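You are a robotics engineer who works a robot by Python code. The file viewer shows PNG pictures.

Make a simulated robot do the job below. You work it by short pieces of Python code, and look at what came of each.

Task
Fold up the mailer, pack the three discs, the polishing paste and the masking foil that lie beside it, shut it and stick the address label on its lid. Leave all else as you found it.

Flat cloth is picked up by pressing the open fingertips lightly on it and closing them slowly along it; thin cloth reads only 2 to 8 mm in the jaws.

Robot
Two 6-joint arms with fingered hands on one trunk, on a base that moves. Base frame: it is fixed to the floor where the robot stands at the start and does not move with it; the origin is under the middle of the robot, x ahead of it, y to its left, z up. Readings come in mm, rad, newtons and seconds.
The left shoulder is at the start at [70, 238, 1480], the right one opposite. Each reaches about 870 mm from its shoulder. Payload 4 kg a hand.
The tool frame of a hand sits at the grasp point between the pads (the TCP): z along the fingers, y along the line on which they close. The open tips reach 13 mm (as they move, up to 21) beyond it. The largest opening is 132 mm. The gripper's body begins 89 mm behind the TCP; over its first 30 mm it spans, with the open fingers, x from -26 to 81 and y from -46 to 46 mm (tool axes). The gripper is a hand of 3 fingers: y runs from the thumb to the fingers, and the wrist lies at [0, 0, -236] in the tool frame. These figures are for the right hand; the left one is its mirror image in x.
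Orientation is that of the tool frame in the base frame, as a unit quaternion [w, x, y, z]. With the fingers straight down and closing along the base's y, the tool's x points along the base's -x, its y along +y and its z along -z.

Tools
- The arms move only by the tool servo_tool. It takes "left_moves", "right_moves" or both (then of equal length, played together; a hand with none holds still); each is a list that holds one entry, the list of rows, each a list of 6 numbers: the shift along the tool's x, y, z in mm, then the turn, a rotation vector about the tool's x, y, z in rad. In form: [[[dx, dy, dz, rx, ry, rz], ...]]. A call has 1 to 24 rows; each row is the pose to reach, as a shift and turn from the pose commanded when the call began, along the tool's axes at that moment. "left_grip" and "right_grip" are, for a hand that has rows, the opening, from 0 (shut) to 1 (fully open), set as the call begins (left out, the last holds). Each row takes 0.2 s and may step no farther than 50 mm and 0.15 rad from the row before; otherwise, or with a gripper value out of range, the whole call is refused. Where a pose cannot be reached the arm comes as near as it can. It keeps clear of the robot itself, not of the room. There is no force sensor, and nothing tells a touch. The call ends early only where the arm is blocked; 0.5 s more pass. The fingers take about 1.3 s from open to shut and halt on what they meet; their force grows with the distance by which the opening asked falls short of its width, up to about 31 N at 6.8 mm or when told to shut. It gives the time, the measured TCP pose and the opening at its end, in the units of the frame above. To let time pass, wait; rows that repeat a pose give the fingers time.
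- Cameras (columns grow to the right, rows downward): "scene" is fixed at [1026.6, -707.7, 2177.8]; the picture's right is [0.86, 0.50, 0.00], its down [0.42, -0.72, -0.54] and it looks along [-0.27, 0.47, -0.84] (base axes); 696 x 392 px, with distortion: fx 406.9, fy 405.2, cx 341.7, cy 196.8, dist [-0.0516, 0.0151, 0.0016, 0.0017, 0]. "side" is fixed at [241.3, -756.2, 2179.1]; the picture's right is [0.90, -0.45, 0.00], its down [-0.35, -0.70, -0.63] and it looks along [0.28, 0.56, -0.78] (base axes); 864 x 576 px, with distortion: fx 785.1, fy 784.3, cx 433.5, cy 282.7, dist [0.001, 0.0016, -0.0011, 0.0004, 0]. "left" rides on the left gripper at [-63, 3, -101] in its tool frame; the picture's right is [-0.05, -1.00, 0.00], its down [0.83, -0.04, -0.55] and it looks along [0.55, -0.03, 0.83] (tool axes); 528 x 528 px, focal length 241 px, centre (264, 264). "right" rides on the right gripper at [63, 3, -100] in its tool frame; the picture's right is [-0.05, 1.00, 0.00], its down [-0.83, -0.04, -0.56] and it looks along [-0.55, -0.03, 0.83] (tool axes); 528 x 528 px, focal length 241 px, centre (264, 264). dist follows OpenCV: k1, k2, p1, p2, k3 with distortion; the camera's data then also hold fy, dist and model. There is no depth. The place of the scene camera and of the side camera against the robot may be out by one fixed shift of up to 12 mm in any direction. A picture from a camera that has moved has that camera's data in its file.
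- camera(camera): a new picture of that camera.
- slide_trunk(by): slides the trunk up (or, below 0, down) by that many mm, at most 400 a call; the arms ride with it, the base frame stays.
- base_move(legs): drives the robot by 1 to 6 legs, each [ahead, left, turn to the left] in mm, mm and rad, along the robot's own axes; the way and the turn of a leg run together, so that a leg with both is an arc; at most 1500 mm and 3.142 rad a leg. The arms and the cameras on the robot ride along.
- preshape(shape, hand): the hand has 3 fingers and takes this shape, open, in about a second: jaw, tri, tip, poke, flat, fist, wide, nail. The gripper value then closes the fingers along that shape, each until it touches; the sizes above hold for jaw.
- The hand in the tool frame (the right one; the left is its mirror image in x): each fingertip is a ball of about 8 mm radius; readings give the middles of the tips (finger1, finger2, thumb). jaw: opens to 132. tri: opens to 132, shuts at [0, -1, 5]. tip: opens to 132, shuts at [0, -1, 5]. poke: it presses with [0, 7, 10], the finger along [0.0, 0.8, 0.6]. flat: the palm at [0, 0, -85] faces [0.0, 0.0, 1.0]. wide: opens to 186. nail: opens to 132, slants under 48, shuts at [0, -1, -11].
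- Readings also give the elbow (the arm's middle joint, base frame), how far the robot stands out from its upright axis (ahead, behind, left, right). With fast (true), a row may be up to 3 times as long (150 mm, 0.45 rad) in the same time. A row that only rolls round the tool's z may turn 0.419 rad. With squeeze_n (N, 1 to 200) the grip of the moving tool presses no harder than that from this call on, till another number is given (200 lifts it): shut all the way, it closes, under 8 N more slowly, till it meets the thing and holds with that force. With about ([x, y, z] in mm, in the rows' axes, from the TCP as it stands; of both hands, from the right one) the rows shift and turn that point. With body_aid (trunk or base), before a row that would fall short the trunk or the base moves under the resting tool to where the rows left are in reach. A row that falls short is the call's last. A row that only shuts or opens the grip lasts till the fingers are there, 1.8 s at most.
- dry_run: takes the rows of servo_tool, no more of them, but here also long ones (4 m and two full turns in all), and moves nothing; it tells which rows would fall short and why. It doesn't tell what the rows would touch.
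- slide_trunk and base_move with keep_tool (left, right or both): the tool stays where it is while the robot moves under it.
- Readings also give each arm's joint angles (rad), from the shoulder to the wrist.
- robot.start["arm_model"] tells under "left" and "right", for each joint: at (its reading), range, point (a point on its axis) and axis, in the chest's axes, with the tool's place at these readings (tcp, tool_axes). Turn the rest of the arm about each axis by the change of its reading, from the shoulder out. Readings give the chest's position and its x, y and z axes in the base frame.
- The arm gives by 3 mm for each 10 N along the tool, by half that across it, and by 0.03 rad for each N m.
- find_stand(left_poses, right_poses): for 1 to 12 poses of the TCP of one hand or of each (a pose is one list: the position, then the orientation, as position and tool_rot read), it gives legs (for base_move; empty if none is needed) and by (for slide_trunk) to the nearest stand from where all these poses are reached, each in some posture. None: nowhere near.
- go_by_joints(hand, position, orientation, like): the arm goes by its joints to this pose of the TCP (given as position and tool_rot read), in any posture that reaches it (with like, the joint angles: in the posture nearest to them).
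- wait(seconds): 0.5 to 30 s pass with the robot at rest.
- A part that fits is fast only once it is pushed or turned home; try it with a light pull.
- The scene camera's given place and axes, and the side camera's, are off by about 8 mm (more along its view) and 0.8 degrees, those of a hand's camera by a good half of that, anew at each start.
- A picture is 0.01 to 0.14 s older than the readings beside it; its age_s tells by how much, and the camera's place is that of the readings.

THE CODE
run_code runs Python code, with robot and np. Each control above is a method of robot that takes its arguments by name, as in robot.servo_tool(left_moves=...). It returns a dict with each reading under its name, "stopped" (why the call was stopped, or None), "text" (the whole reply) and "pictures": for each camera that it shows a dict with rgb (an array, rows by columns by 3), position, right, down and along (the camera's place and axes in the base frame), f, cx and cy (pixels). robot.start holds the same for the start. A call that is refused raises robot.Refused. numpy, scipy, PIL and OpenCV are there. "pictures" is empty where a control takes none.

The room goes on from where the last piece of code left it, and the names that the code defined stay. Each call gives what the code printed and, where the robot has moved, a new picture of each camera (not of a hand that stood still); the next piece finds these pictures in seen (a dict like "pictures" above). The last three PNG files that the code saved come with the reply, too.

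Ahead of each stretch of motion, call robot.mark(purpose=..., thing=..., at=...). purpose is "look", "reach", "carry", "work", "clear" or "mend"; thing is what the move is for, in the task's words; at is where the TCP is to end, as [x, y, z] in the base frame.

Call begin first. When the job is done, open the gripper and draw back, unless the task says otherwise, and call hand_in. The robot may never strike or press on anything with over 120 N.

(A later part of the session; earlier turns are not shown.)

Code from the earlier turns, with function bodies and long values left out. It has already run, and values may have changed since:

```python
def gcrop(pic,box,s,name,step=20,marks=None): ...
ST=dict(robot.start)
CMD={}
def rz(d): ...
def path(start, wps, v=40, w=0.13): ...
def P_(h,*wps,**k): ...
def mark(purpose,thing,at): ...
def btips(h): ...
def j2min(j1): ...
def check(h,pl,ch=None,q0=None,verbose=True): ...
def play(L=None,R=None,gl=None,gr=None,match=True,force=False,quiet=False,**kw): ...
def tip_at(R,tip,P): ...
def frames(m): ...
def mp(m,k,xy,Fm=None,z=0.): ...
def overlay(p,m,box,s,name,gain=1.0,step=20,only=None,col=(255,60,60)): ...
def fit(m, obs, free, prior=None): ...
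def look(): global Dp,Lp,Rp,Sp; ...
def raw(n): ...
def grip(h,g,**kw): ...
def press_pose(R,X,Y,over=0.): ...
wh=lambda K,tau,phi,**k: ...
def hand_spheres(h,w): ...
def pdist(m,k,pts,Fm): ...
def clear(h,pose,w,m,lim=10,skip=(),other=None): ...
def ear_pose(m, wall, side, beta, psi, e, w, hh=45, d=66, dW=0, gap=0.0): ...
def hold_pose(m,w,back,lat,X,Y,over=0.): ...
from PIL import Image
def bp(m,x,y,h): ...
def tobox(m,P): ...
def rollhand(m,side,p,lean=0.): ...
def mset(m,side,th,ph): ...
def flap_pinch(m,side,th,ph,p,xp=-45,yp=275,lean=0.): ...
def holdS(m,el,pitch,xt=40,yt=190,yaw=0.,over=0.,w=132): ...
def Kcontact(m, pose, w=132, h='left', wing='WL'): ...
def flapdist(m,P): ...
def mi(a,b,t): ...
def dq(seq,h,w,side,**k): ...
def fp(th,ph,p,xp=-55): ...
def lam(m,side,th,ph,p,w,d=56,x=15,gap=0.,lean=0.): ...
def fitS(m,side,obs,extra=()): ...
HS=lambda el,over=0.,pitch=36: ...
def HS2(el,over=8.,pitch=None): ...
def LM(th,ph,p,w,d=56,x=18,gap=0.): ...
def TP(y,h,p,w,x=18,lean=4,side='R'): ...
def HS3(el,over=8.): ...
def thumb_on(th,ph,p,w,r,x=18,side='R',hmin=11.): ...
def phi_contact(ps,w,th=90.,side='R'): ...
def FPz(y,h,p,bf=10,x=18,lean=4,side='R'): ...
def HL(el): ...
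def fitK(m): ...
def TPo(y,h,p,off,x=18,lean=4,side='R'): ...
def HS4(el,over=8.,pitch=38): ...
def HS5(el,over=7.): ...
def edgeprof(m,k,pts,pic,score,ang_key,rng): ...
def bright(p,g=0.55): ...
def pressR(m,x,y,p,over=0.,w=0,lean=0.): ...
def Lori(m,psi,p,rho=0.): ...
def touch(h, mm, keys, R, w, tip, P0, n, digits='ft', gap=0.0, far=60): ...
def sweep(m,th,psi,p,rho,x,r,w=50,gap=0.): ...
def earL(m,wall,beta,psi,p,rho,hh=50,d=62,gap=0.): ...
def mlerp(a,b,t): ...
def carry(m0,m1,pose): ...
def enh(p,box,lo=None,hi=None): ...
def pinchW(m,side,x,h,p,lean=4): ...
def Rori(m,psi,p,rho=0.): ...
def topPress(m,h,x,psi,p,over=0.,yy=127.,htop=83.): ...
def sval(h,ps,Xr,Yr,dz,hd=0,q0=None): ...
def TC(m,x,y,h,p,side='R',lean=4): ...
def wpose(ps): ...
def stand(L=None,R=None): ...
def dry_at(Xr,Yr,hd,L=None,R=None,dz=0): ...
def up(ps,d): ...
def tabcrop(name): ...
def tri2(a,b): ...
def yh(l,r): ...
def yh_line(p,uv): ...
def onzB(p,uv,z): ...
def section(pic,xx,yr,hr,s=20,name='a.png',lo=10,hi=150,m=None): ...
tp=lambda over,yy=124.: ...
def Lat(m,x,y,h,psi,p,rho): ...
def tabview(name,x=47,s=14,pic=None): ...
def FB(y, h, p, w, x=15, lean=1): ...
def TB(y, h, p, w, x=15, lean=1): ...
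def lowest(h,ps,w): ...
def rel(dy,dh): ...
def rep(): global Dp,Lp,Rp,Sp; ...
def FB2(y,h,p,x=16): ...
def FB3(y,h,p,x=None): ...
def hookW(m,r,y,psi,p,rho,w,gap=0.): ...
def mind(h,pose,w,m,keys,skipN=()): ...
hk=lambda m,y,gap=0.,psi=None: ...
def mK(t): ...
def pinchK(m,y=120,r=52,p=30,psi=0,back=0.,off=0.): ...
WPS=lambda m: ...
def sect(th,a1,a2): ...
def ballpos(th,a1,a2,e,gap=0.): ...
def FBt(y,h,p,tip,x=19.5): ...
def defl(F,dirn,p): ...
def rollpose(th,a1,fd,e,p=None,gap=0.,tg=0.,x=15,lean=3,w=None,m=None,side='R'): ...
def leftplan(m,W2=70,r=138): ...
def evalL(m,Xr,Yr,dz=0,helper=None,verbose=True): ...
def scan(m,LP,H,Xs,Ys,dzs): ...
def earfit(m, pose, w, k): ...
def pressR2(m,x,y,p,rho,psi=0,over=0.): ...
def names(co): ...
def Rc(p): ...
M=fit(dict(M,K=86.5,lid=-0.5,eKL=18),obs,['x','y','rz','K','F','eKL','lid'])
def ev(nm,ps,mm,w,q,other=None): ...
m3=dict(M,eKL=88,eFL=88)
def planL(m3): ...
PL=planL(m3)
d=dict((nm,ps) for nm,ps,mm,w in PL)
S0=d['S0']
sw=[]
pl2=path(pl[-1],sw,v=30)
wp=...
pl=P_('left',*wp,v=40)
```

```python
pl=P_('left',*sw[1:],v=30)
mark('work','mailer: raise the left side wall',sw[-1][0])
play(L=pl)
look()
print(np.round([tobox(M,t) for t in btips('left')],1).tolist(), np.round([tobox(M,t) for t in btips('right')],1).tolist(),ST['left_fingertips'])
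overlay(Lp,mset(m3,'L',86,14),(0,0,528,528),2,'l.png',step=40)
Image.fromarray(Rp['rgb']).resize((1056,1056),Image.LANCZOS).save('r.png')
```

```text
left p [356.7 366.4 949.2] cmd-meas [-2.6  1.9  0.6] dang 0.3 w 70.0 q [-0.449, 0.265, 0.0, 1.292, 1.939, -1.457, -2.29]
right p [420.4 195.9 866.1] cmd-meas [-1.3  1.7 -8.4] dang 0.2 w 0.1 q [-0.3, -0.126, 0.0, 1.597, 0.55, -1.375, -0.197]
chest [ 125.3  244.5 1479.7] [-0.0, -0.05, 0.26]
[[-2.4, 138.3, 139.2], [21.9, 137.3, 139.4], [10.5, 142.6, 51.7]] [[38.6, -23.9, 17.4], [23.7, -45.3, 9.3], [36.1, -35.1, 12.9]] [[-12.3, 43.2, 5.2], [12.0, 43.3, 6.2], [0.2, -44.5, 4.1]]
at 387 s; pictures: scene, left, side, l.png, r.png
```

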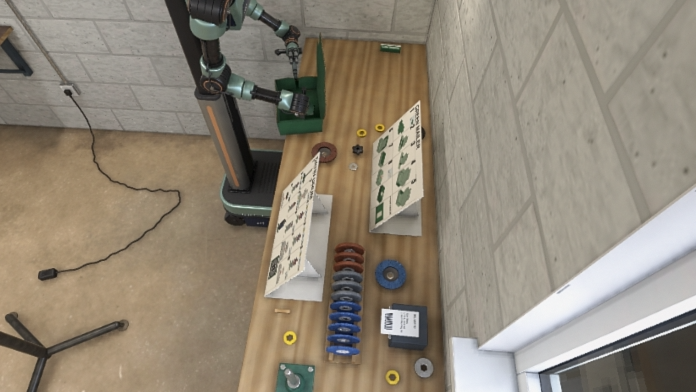

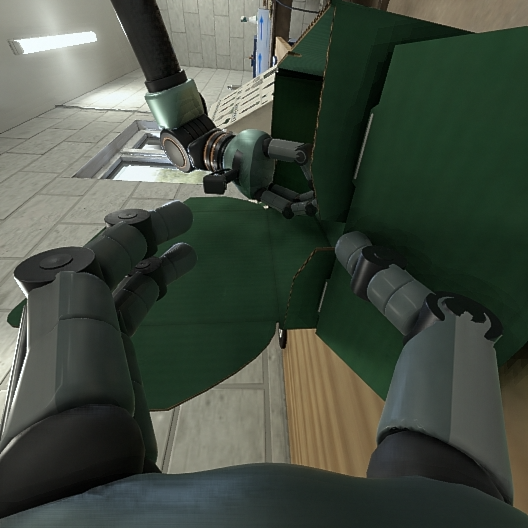

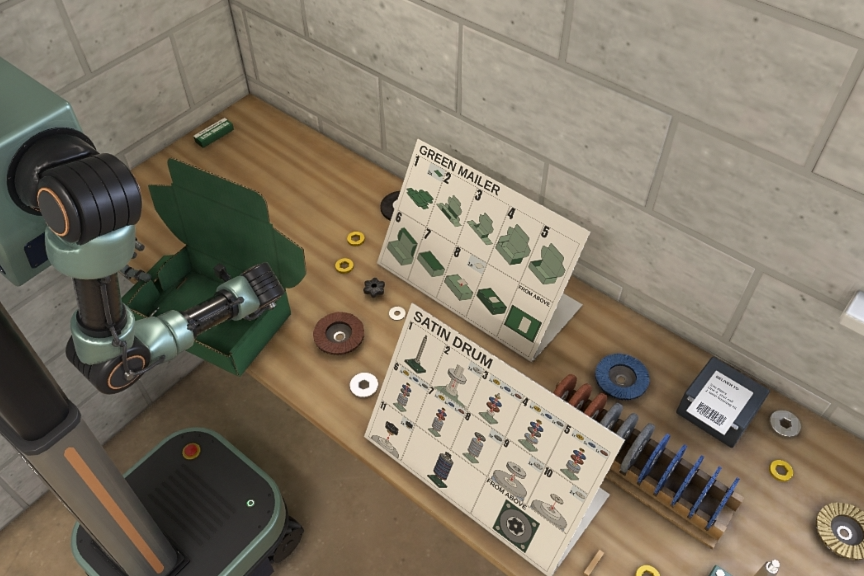

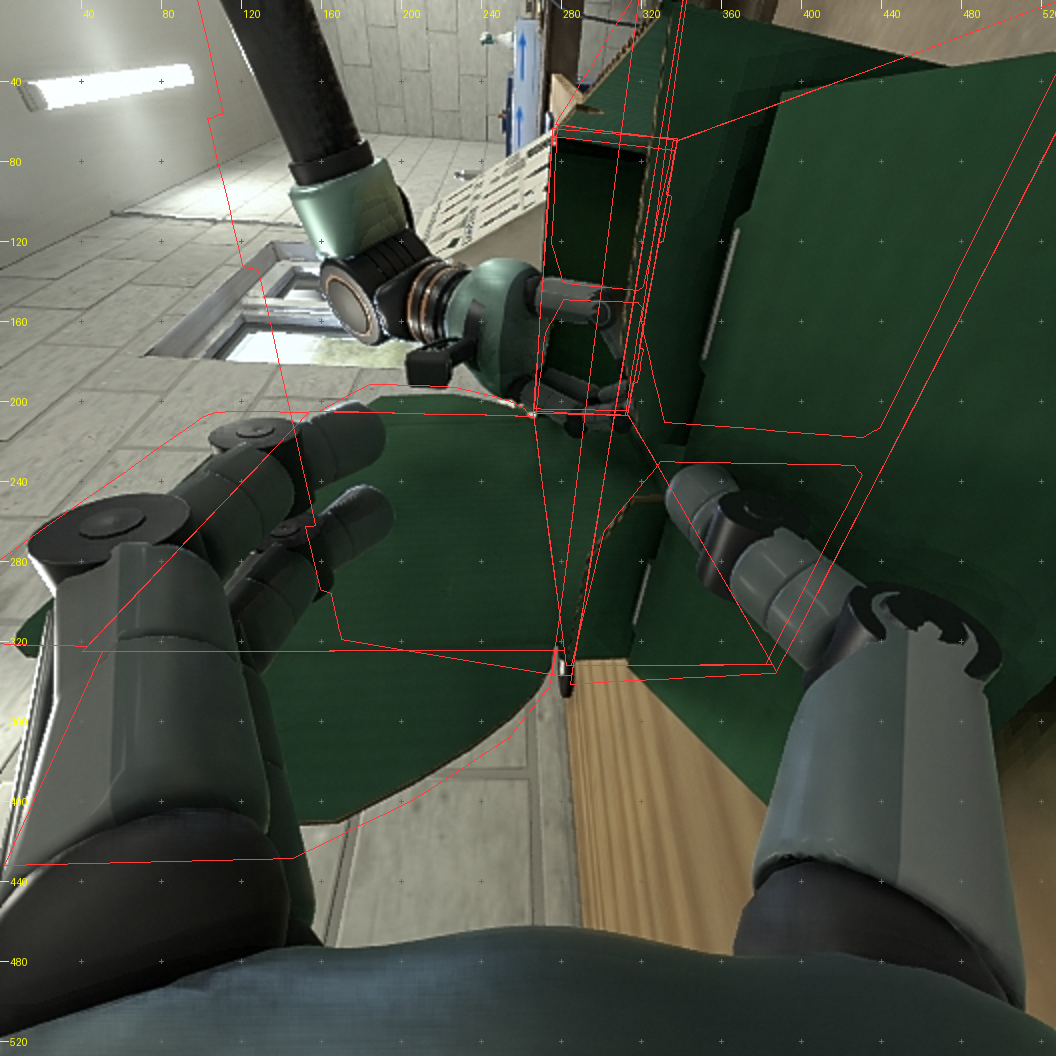

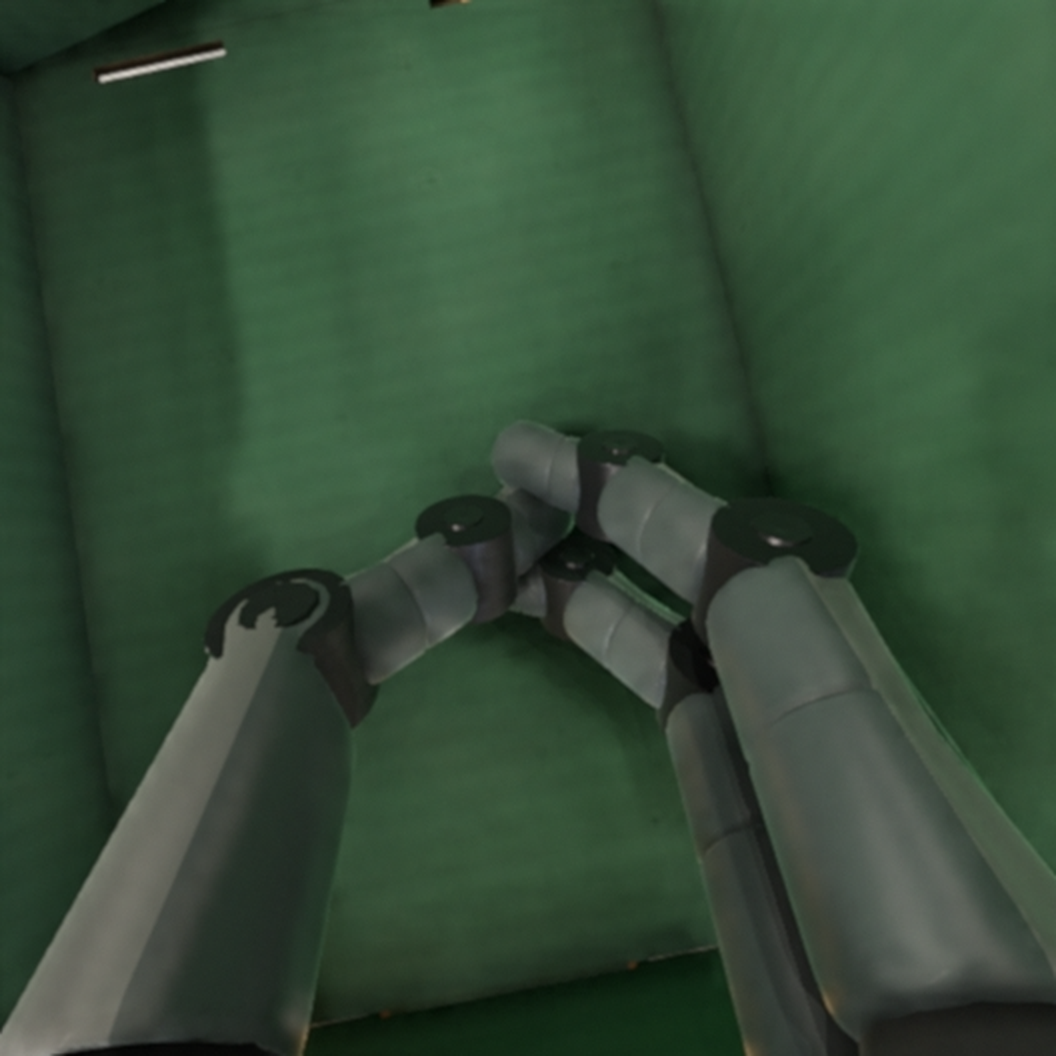

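```python
gcrop(enh(Lp,(280,0,528,400)),(240,0,528,420),3,'l.png',step=20)
gcrop(np.clip(Dp['rgb']*1.7,0,255).astype(np.uint8),(100,140,320,390),5,'d.png',step=20)
gcrop(np.clip(Sp['rgb']*1.7,0,255).astype(np.uint8),(255,25,345,145),9,'s.png',step=10)
```

```text
at 387 s; pictures: l.png, d.png, s.png
```

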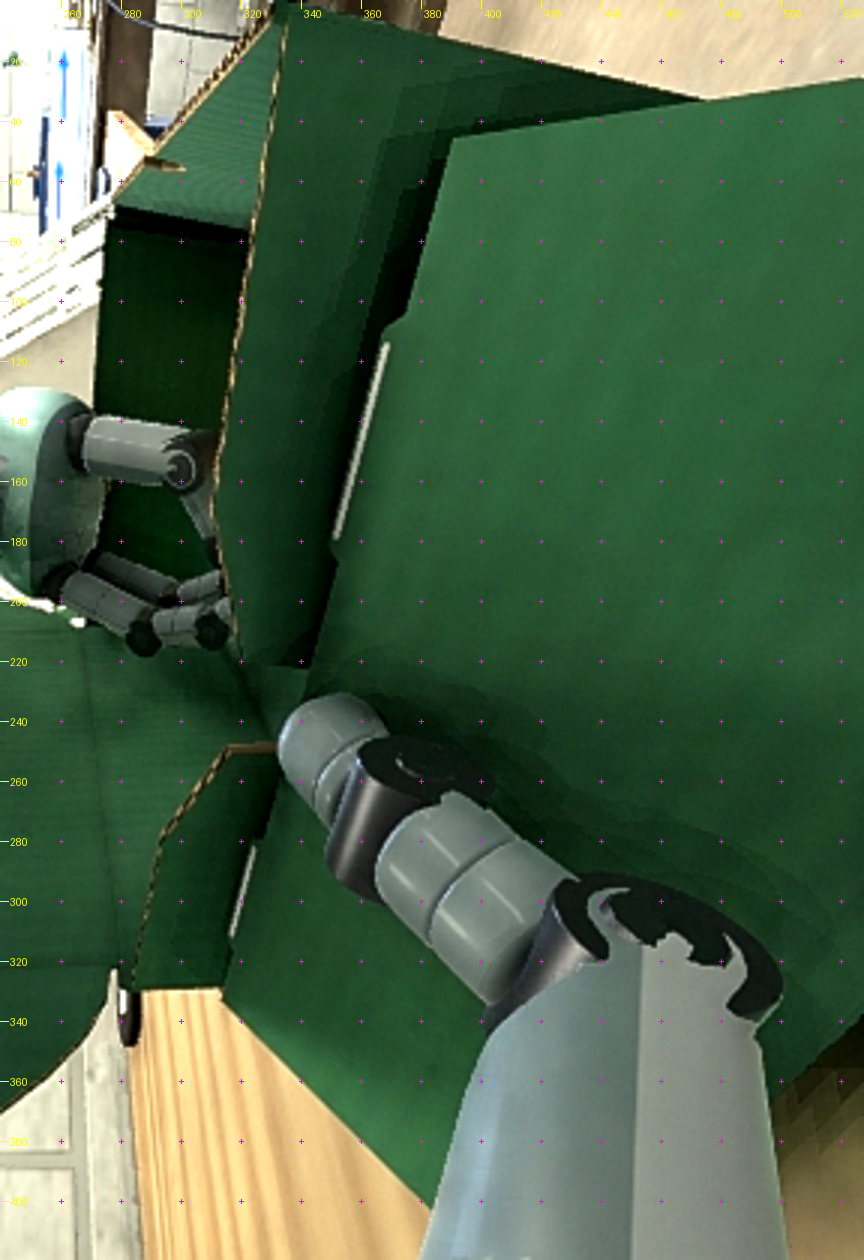

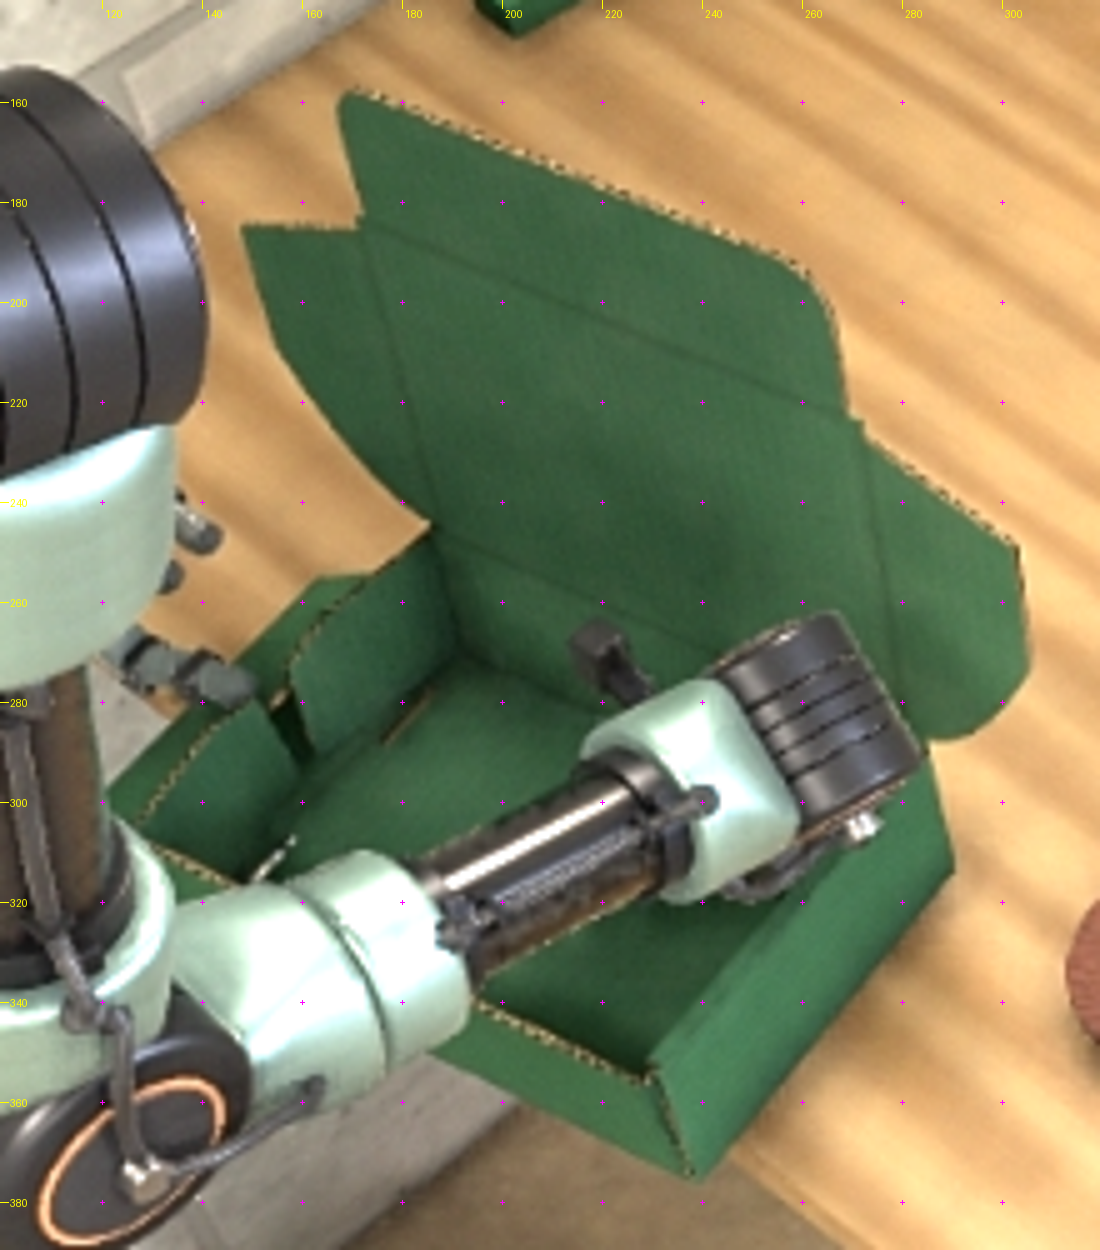

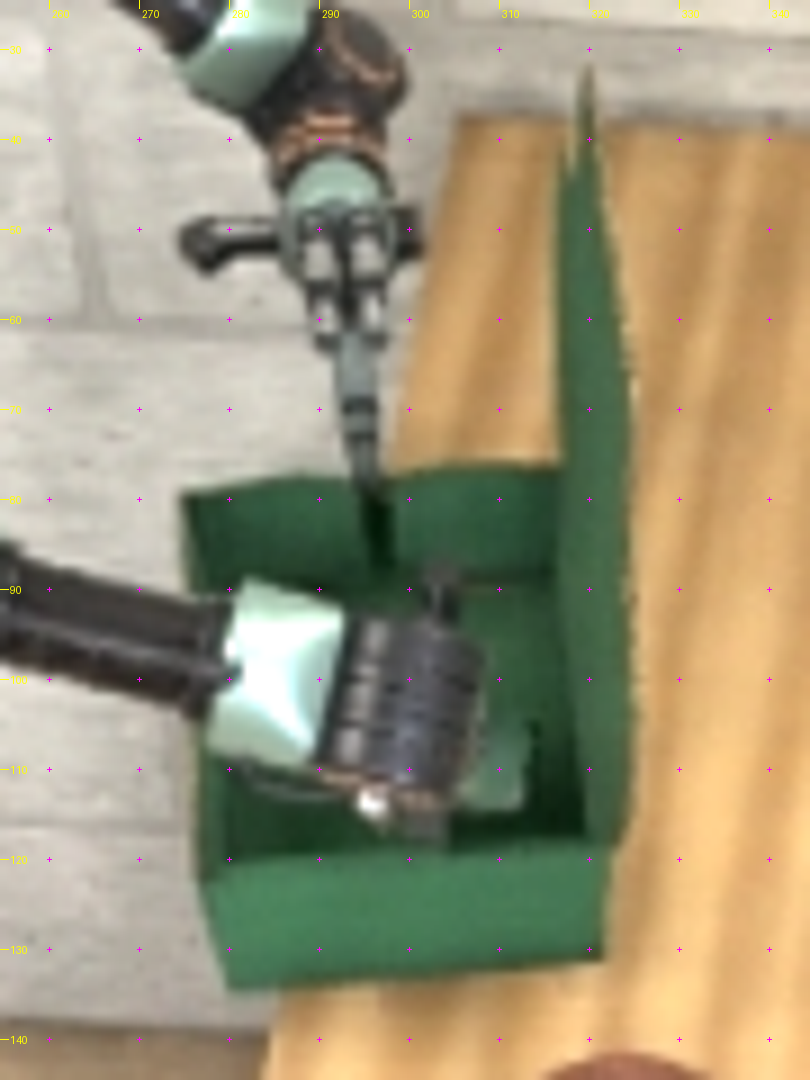

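```python
obs=[(Dp,'SR',(-89.5,-132.5),(238.5,375.3)),(Dp,'SR',(89.5,-132.5),(290.5,313.5)),(Dp,'lid',(342,122),(171.5,183)),(Dp,'lid',(342,-122),(272,224)),(Dp,'WL',(312,191),(148,184.5)),(Dp,'WR',(312,-191),(303,249)),(Dp,'K',(167,129.3),(185.5,244.5)),
(Lp,'IL',(-83,293.5),(390.5,46)),(Lp,'IL',(83,293.5),(313,332)),(Lp,'eKL',(149,214),(315,249)),(Lp,'eFL',(-149,214),(320,221)),(Lp,'eKL',(165,129.3),(284,329)),(Lp,'eFL',(-164,129.3),(336,3)),(Lp,'F',(-165.5,-129.3),(277,68)),(Lp,'eKL',(161,191),(293,279)),
(Dp,'IL',(85,217.5),(163,255))]
m0=dict(M,SL=30,spL=70,IL=80,eKL=88,eFL=88,rz=8)
m1=fit(m0,obs,['x','y','rz','K','F','lid','SL','spL','IL','eKL','eFL'])
overlay(Lp,m1,(0,0,528,528),2,'l.png',gain=1.6,step=40)
overlay(Dp,m1,(100,140,320,390),4,'d.png',gain=1.6,step=20)
print([ (k,tobox(m1,mp(m1,k,q)).round(1)) for k,q in (('SL',(0,210.5)),('spL',(0,217.5)),('IL',(0,293.5)),('IL',(0,297)))])
print(np.round([tobox(m1,t) for t in btips('left')],1).tolist(), np.round([tobox(m1,t) for t in btips('right')],1).tolist())
```

```text
{'x': 391.8, 'y': 208.1, 'rz': 11.5, 'K': 86.4, 'F': 84.4, 'lid': -1.1, 'SL': 4.4, 'spL': 117.8, 'IL': 24.8, 'eKL': 80.8, 'eFL': 76.9} res [ 0.4  0.5 -0.7 -0.6 -1.  -0.6 -0.7 -0.4 -1.  -1.4 -0.2 -1.3 -0.7  0.1 -0.2  0.   0.4  0.1  0.   1.2 -0.4  0.6 -3.2 -2.  -3.9 -0.1 -0.9 -2.  -1.3 -2.1 -0.4
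  0.1]
[('SL', array([  0. , 210.3,   6. ])), ('spL', array([  0. , 206.5,  11.9])), ('IL', array([  0. , 142.8,  53.3])), ('IL', array([  0. , 139.8,  55.2]))]
[[-15.3, 155.1, 139.2], [9.0, 154.6, 139.4], [-2.5, 159.7, 51.7]] [[28.9, -6.2, 17.4], [14.4, -27.9, 9.3], [26.6, -17.5, 12.9]]
at 387 s; pictures: l.png, d.png
```

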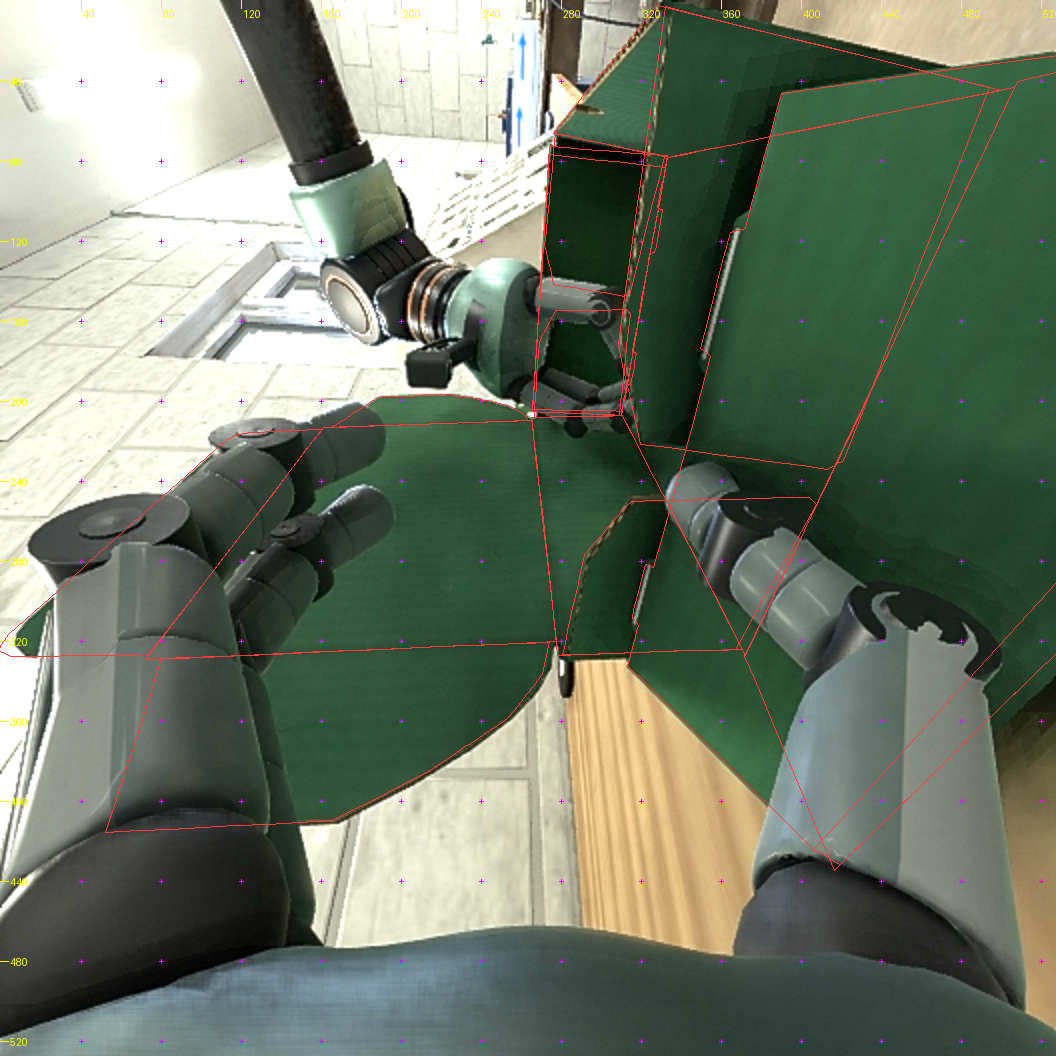

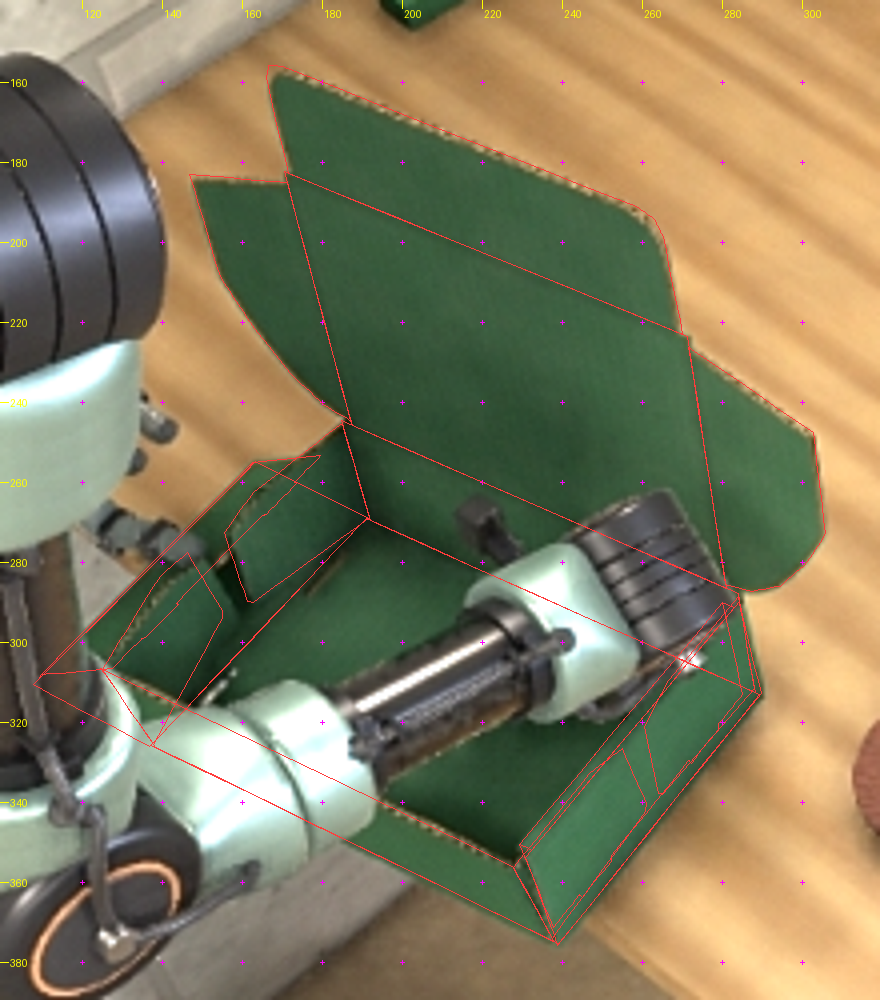

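```python
M=dict(m1); M.update(F=86,K=87)
def wedge(m,th,rt,p,w,x=-30,tg=0.,lean=0.):
    R=rollhand(m,'L',p,lean); t=np.radians(th)
    P=np.array([132.5+rt*np.cos(t),rt*np.sin(t)])+(9.25+tg)*np.array([np.sin(t),-np.cos(t)])
    return tip_at(R,(0,-(w/2+8.7),4.),bp(m,x,P[0],P[1])),R
def flapfit(m,pose,w,th,a2=33.,lo=60,hi=200):
    Sx,N=hand_spheres('left',w); pts=Sx[:,:3]@pose[1].T+pose[0]; sel=[i for i,n in enumerate(N) if n[0]=='f']
    for ph in np.arange(hi,lo,-1.):
        mm=dict(m,SL=th,spL=ph-a2,IL=a2); Fm=frames(mm); d_=pdist(mm,'IL',pts[sel],Fm)-Sx[sel,3]
        if d_.min()<0: return ph,N[sel[d_.argmin()]],tobox(m,mp(mm,'IL',(0,293.5),Fm))[1:].round(),mm
    return None,None,None,dict(m,SL=th,spL=76,IL=0)
for th,rt,p,w in ((0,85,0,36),(0,70,0,36),(0,55,0,36),(0,48,0,36),(5,48,3,36),(15,48,10,36),(25,48,18,36),(32,48,23,40),(40,48,27,55),(50,50,32,70),(60,52,38,70),(75,52,46,70),(90,50,55,70)):
    ps=wedge(M,th,rt,p,w); ph,who,edge,mm=flapfit(M,ps,w,th)
    T=[tobox(M,ps[0]+ps[1]@np.array(t))[1:] for t in ([0,w/2+8.5,5],[0,-w/2-8.7,4])]
    e,ym,q=check('left',[ps],verbose=False)
    print(th,rt,p,w,'fold',ph,'fd',ph and ph+th,who,'edge',edge,np.round(T).tolist(),[c for c in clear('left',ps,w,dict(mm,eKL=90,eFL=90),lim=5) if 'tip' not in c or 'bench' in c],'e%.0f Y%.0f q3 %.2f s%.2f'%(e,ym,q[3],q[1]-j2min(q[0])))
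```

```text
0 85 0 36 fold 98.0 fd 98.0 ftip edge [203.  82.] [[216.0, 44.0], [218.0, -9.0]] [] e0 Y713 q3 0.31 s0.42
0 70 0 36 fold 118.0 fd 118.0 ftip edge [175.  74.] [[202.0, 44.0], [202.0, -9.0]] ['spL:tdist 2'] e0 Y698 q3 0.43 s0.40
0 55 0 36 fold 133.0 fd 133.0 ftip edge [157.  62.] [[186.0, 44.0], [188.0, -9.0]] [] e0 Y683 q3 0.49 s0.38
0 48 0 36 fold 139.0 fd 139.0 ftip edge [151.  57.] [[180.0, 44.0], [181.0, -9.0]] [] e0 Y677 q3 0.52 s0.37
5 48 3 36 fold 137.0 fd 142.0 ftip edge [148.  60.] [[177.0, 48.0], [181.0, -5.0]] [] e0 Y675 q3 0.75 s0.38
15 48 10 36 fold 135.0 fd 150.0 ftip edge [139.  64.] [[171.0, 56.0], [181.0, 3.0]] [] e0 Y669 q3 1.08 s0.40
25 48 18 36 fold 134.0 fd 159.0 ftip edge [128.  66.] [[163.0, 62.0], [180.0, 12.0]] [] e0 Y656 q3 1.34 s0.42
32 48 23 40 fold 129.0 fd 161.0 ftip edge [122.  72.] [[155.0, 70.0], [178.0, 18.0]] [] e0 Y645 q3 1.49 s0.42
40 48 27 55 fold 115.0 fd 155.0 ftip edge [120.  88.] [[142.0, 88.0], [175.0, 24.0]] [] e0 Y636 q3 1.63 s0.41
50 50 32 70 fold 101.0 fd 151.0 ftip edge [113. 103.] [[125.0, 106.0], [172.0, 32.0]] [] e0 Y626 q3 1.78 s0.38
60 52 38 70 fold 95.0 fd 155.0 ftip edge [ 99. 106.] [[112.0, 109.0], [167.0, 40.0]] [] e0 Y607 q3 1.89 s0.31
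75 52 46 70 fold 87.0 fd 162.0 ftip edge [ 76. 104.] [[91.0, 108.0], [155.0, 48.0]] [] e0 Y559 q3 2.00 s0.16
90 50 55 70 fold 82.0 fd 172.0 ftip edge [52. 93.] [[70.0, 99.0], [142.0, 50.0]] [] e0 Y503 q3 2.06 s-0.07
at 387 s; pictures: none, as the robot has not moved
```

```python
def tpose(m,x,y,h,p,w,lean=0.):
    R=rollhand(m,'L',p,lean); return tip_at(R,(0,-(w/2+8.7),4.),bp(m,x,y,h)),R
wp=[tpose(M,-10,192,46,6,30),tpose(M,-20,218,32,10,30,3),tpose(M,-28,229,12,11,30,4),tpose(M,-30,228,-12,11,30,4),tpose(M,-30,205,-11,10,30,2),wedge(M,3,58,10,30),wedge(M,5,46,10,30)]
pl=P_('left',*wp,v=22)
for ps in pl:
    ph,who,edge,mm=flapfit(M,ps,30,4)
    print(tobox(M,ps[0]).round(),ph,who,edge,clear('left',ps,30,mm,lim=5))
check('left',pl)
for th,rt,p,w in ((5,46,10,30),(15,46,17,30),(25,46,24,30),(33,46,28,30)):
    ps=wedge(M,th,rt,p,w); ph,who,edge,mm=flapfit(M,ps,w,th)
    print(th,rt,p,w,'fold',ph,'fd',ph and ph+th,who,'edge',edge,[c for c in clear('left',ps,w,dict(mm,eKL=90,eFL=90),lim=5)])
```

```text
[ -8. 179.  83.] None None None ['IL:tmid -9']
[-10. 194.  70.] 106.0 ftip [186.  84.] ['IL:tdist -9']
[-15. 206.  63.] 104.0 ftip [189.  84.] ['IL:ttip -8']
[-20. 218.  56.] 97.0 ftip [198.  87.] ['IL:ttip -1']
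[-24. 223.  46.] 94.0 ftip [203.  87.] ['IL:ftip -1']
[-28. 228.  36.] 91.0 ftip [207.  87.] ['IL:ftip -0']
[-29. 228.  24.] 93.0 ftip [204.  87.] ['IL:ftip -0']
[-30. 227.  12.] 97.0 ftip [198.  87.] ['IL:ftip -0']
[-30. 216.  13.] 119.0 ftip [169.  76.] ['IL:ftip -0']
[-30. 205.  13.] 135.0 ftip [151.  62.] ['IL:ftip -0']
[-30. 191.  18.] 142.0 ftip [145.  54.] ['SL:ttip 0', 'IL:ftip -0']
[-30. 179.  19.] 148.0 ftip [140.  47.] ['SL:ttip -1', 'IL:ftip -1']
left n 12 ikerr 0.0 margin 0.46 self 0.39 |j6|>1.40 jump 0.09 armYmax 712 armZmin 852 q [-0.35, 0.24, 0.0, 1.0, 1.82, -1.44, -2.46]
5 46 10 30 fold 148.0 fd 153.0 ftip edge [139.  47.] ['SL:ttip -1', 'IL:ftip -1']
15 46 17 30 fold 147.0 fd 162.0 ftip edge [131.  49.] ['SL:ttip -1', 'IL:ftip -0']
25 46 24 30 fold 145.0 fd 170.0 ftip edge [123.  51.] ['SL:ttip -1', 'IL:ftip -1']
33 46 28 30 fold 143.0 fd 176.0 ftip edge [117.  52.] ['SL:ttip -1', 'IL:ftip -0']
at 387 s; pictures: none, as the robot has not moved
```

```python
mark('mend','mailer: raise the left side wall',wp[-1][0])
play(L=pl,gl=30/132)
look()
print(np.round([tobox(M,t) for t in btips('left')],1).tolist(), np.round([tobox(M,t) for t in btips('right')],1).tolist(),ST['left_fingertips'])
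overlay(Lp,dict(M,SL=5,spL=115,IL=33,eKL=82,eFL=82),(0,0,528,528),2,'l.png',gain=1.4,step=40)
overlay(Dp,dict(M,SL=5,spL=115,IL=33,eKL=82,eFL=82),(100,140,320,390),4,'d.png',gain=1.6,step=20)
```

```text
left p [327.9 376.4 871.7] cmd-meas [-1.1  1.1  0. ] dang 0.5 w 31.0 q [-0.354, 0.237, 0.0, 0.995, 1.822, -1.447, -2.466]
right p [420.2 196.1 865.9] cmd-meas [-1.1  1.5 -8.2] dang 0.3 w 0.1 q [-0.3, -0.126, 0.0, 1.597, 0.55, -1.375, -0.197]
chest [ 125.1  244.9 1479.7] [-0.02, -0.05, 0.26]
[[-41.5, 168.5, 41.3], [-16.3, 169.0, 41.0], [-28.4, 178.5, -6.6]] [[29.0, -5.1, 16.4], [14.2, -27.7, 9.1], [26.5, -17.3, 12.7]] [[-12.5, 23.7, 5.3], [12.7, 23.4, 4.8], [0.8, -25.2, 3.4]]
at 390 s; pictures: scene, left, side, l.png, d.png
```

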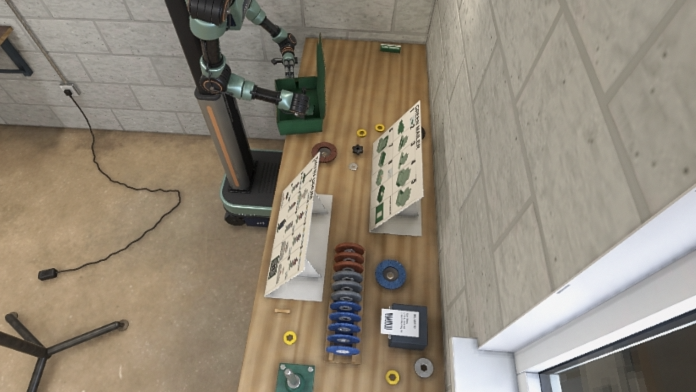

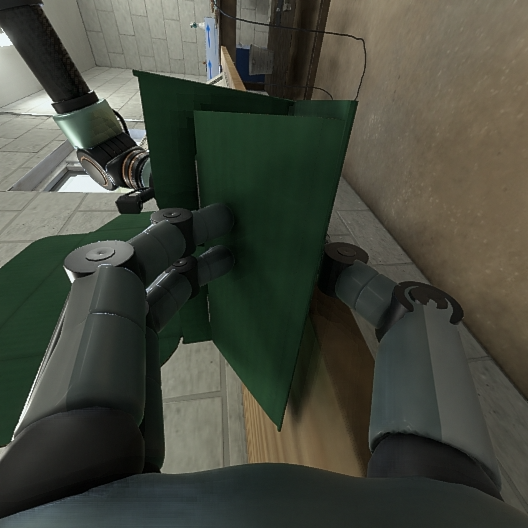

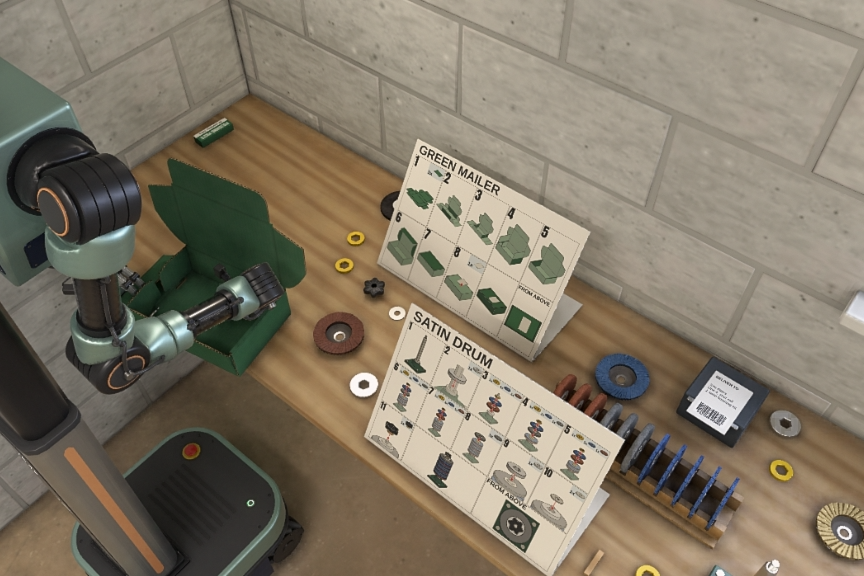

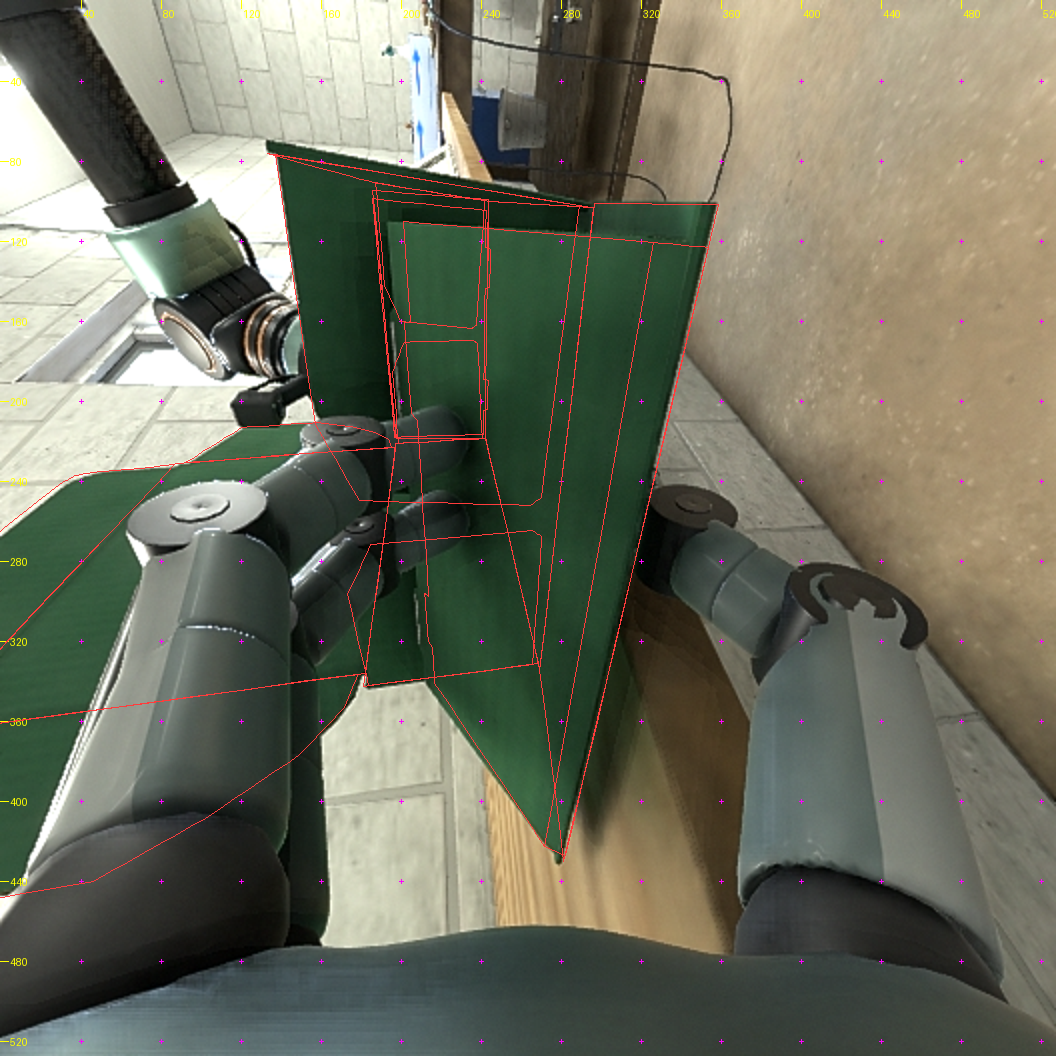

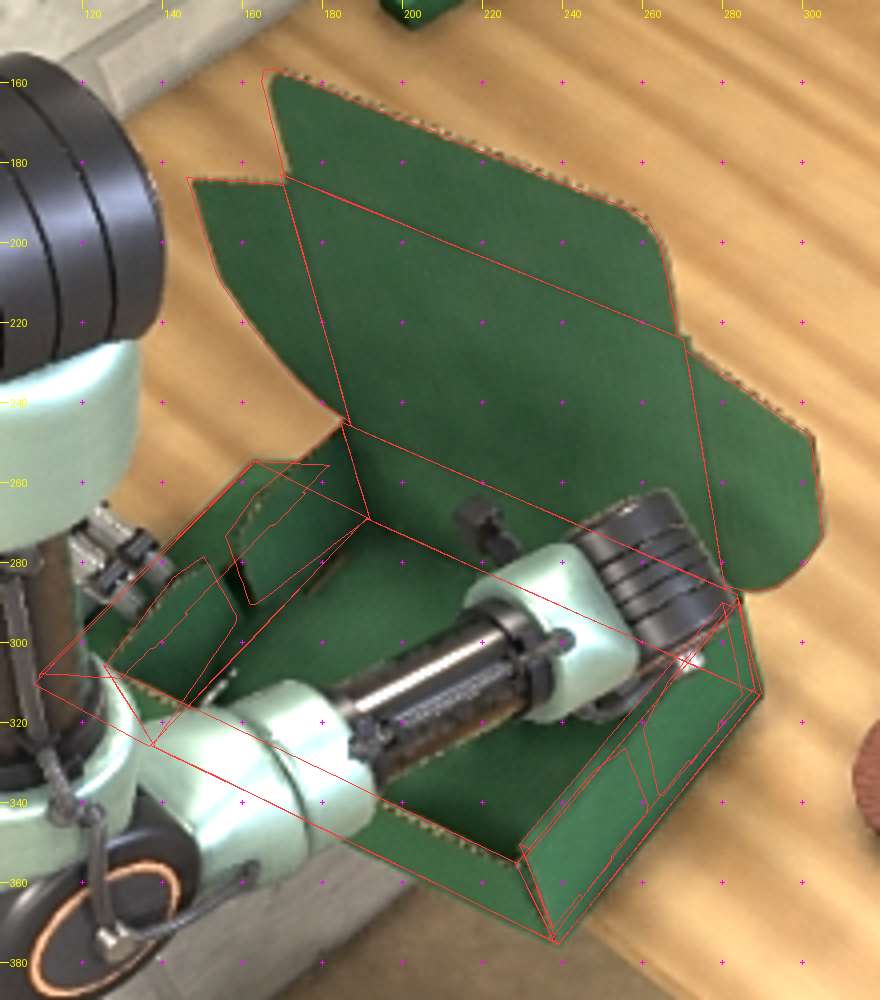

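```python
wp=[wedge(M,*s) for s in ((12,45,15,30),(19,45,20,30),(26,45,25,30),(34,46,29,30))]
pl=P_('left',*wp,v=20,w=0.1)
mark('work','mailer: raise the left side wall',wp[-1][0])
play(L=pl)
look()
print(np.round([tobox(M,t) for t in btips('left')],1).tolist(), np.round([tobox(M,t) for t in btips('right')],1).tolist(),ST['left_fingertips'])
mt=dict(M,SL=34,spL=110,IL=32,eKL=100,eFL=100)
overlay(Lp,mt,(0,0,528,528),2,'l.png',gain=1.4,step=40)
overlay(Dp,mt,(100,140,320,390),4,'d.png',gain=1.6,step=20)
```

```text
left p [330.1 367.  891.8] cmd-meas [-1.1 -0.4  1.8] dang 0.3 w 33.0 q [-0.606, 0.25, 0.0, 1.585, 1.473, -1.141, -2.035]
right p [422.5 196.  866.1] cmd-meas [-3.4  1.7 -8.4] dang 0.3 w 0.1 q [-0.3, -0.126, 0.0, 1.597, 0.55, -1.377, -0.197]
chest [ 126.4  244.8 1478.9] [-0.03, -0.03, 0.27]
[[-41.1, 152.3, 55.0], [-16.4, 152.7, 55.8], [-28.7, 178.8, 9.3]] [[29.1, -5.9, 18.1], [15.4, -28.2, 9.7], [29.7, -19.1, 13.5]] [[-12.2, 21.7, 5.8], [12.5, 22.2, 5.1], [0.1, -31.1, 5.0]]
at 392 s; pictures: scene, left, side, l.png, d.png
```

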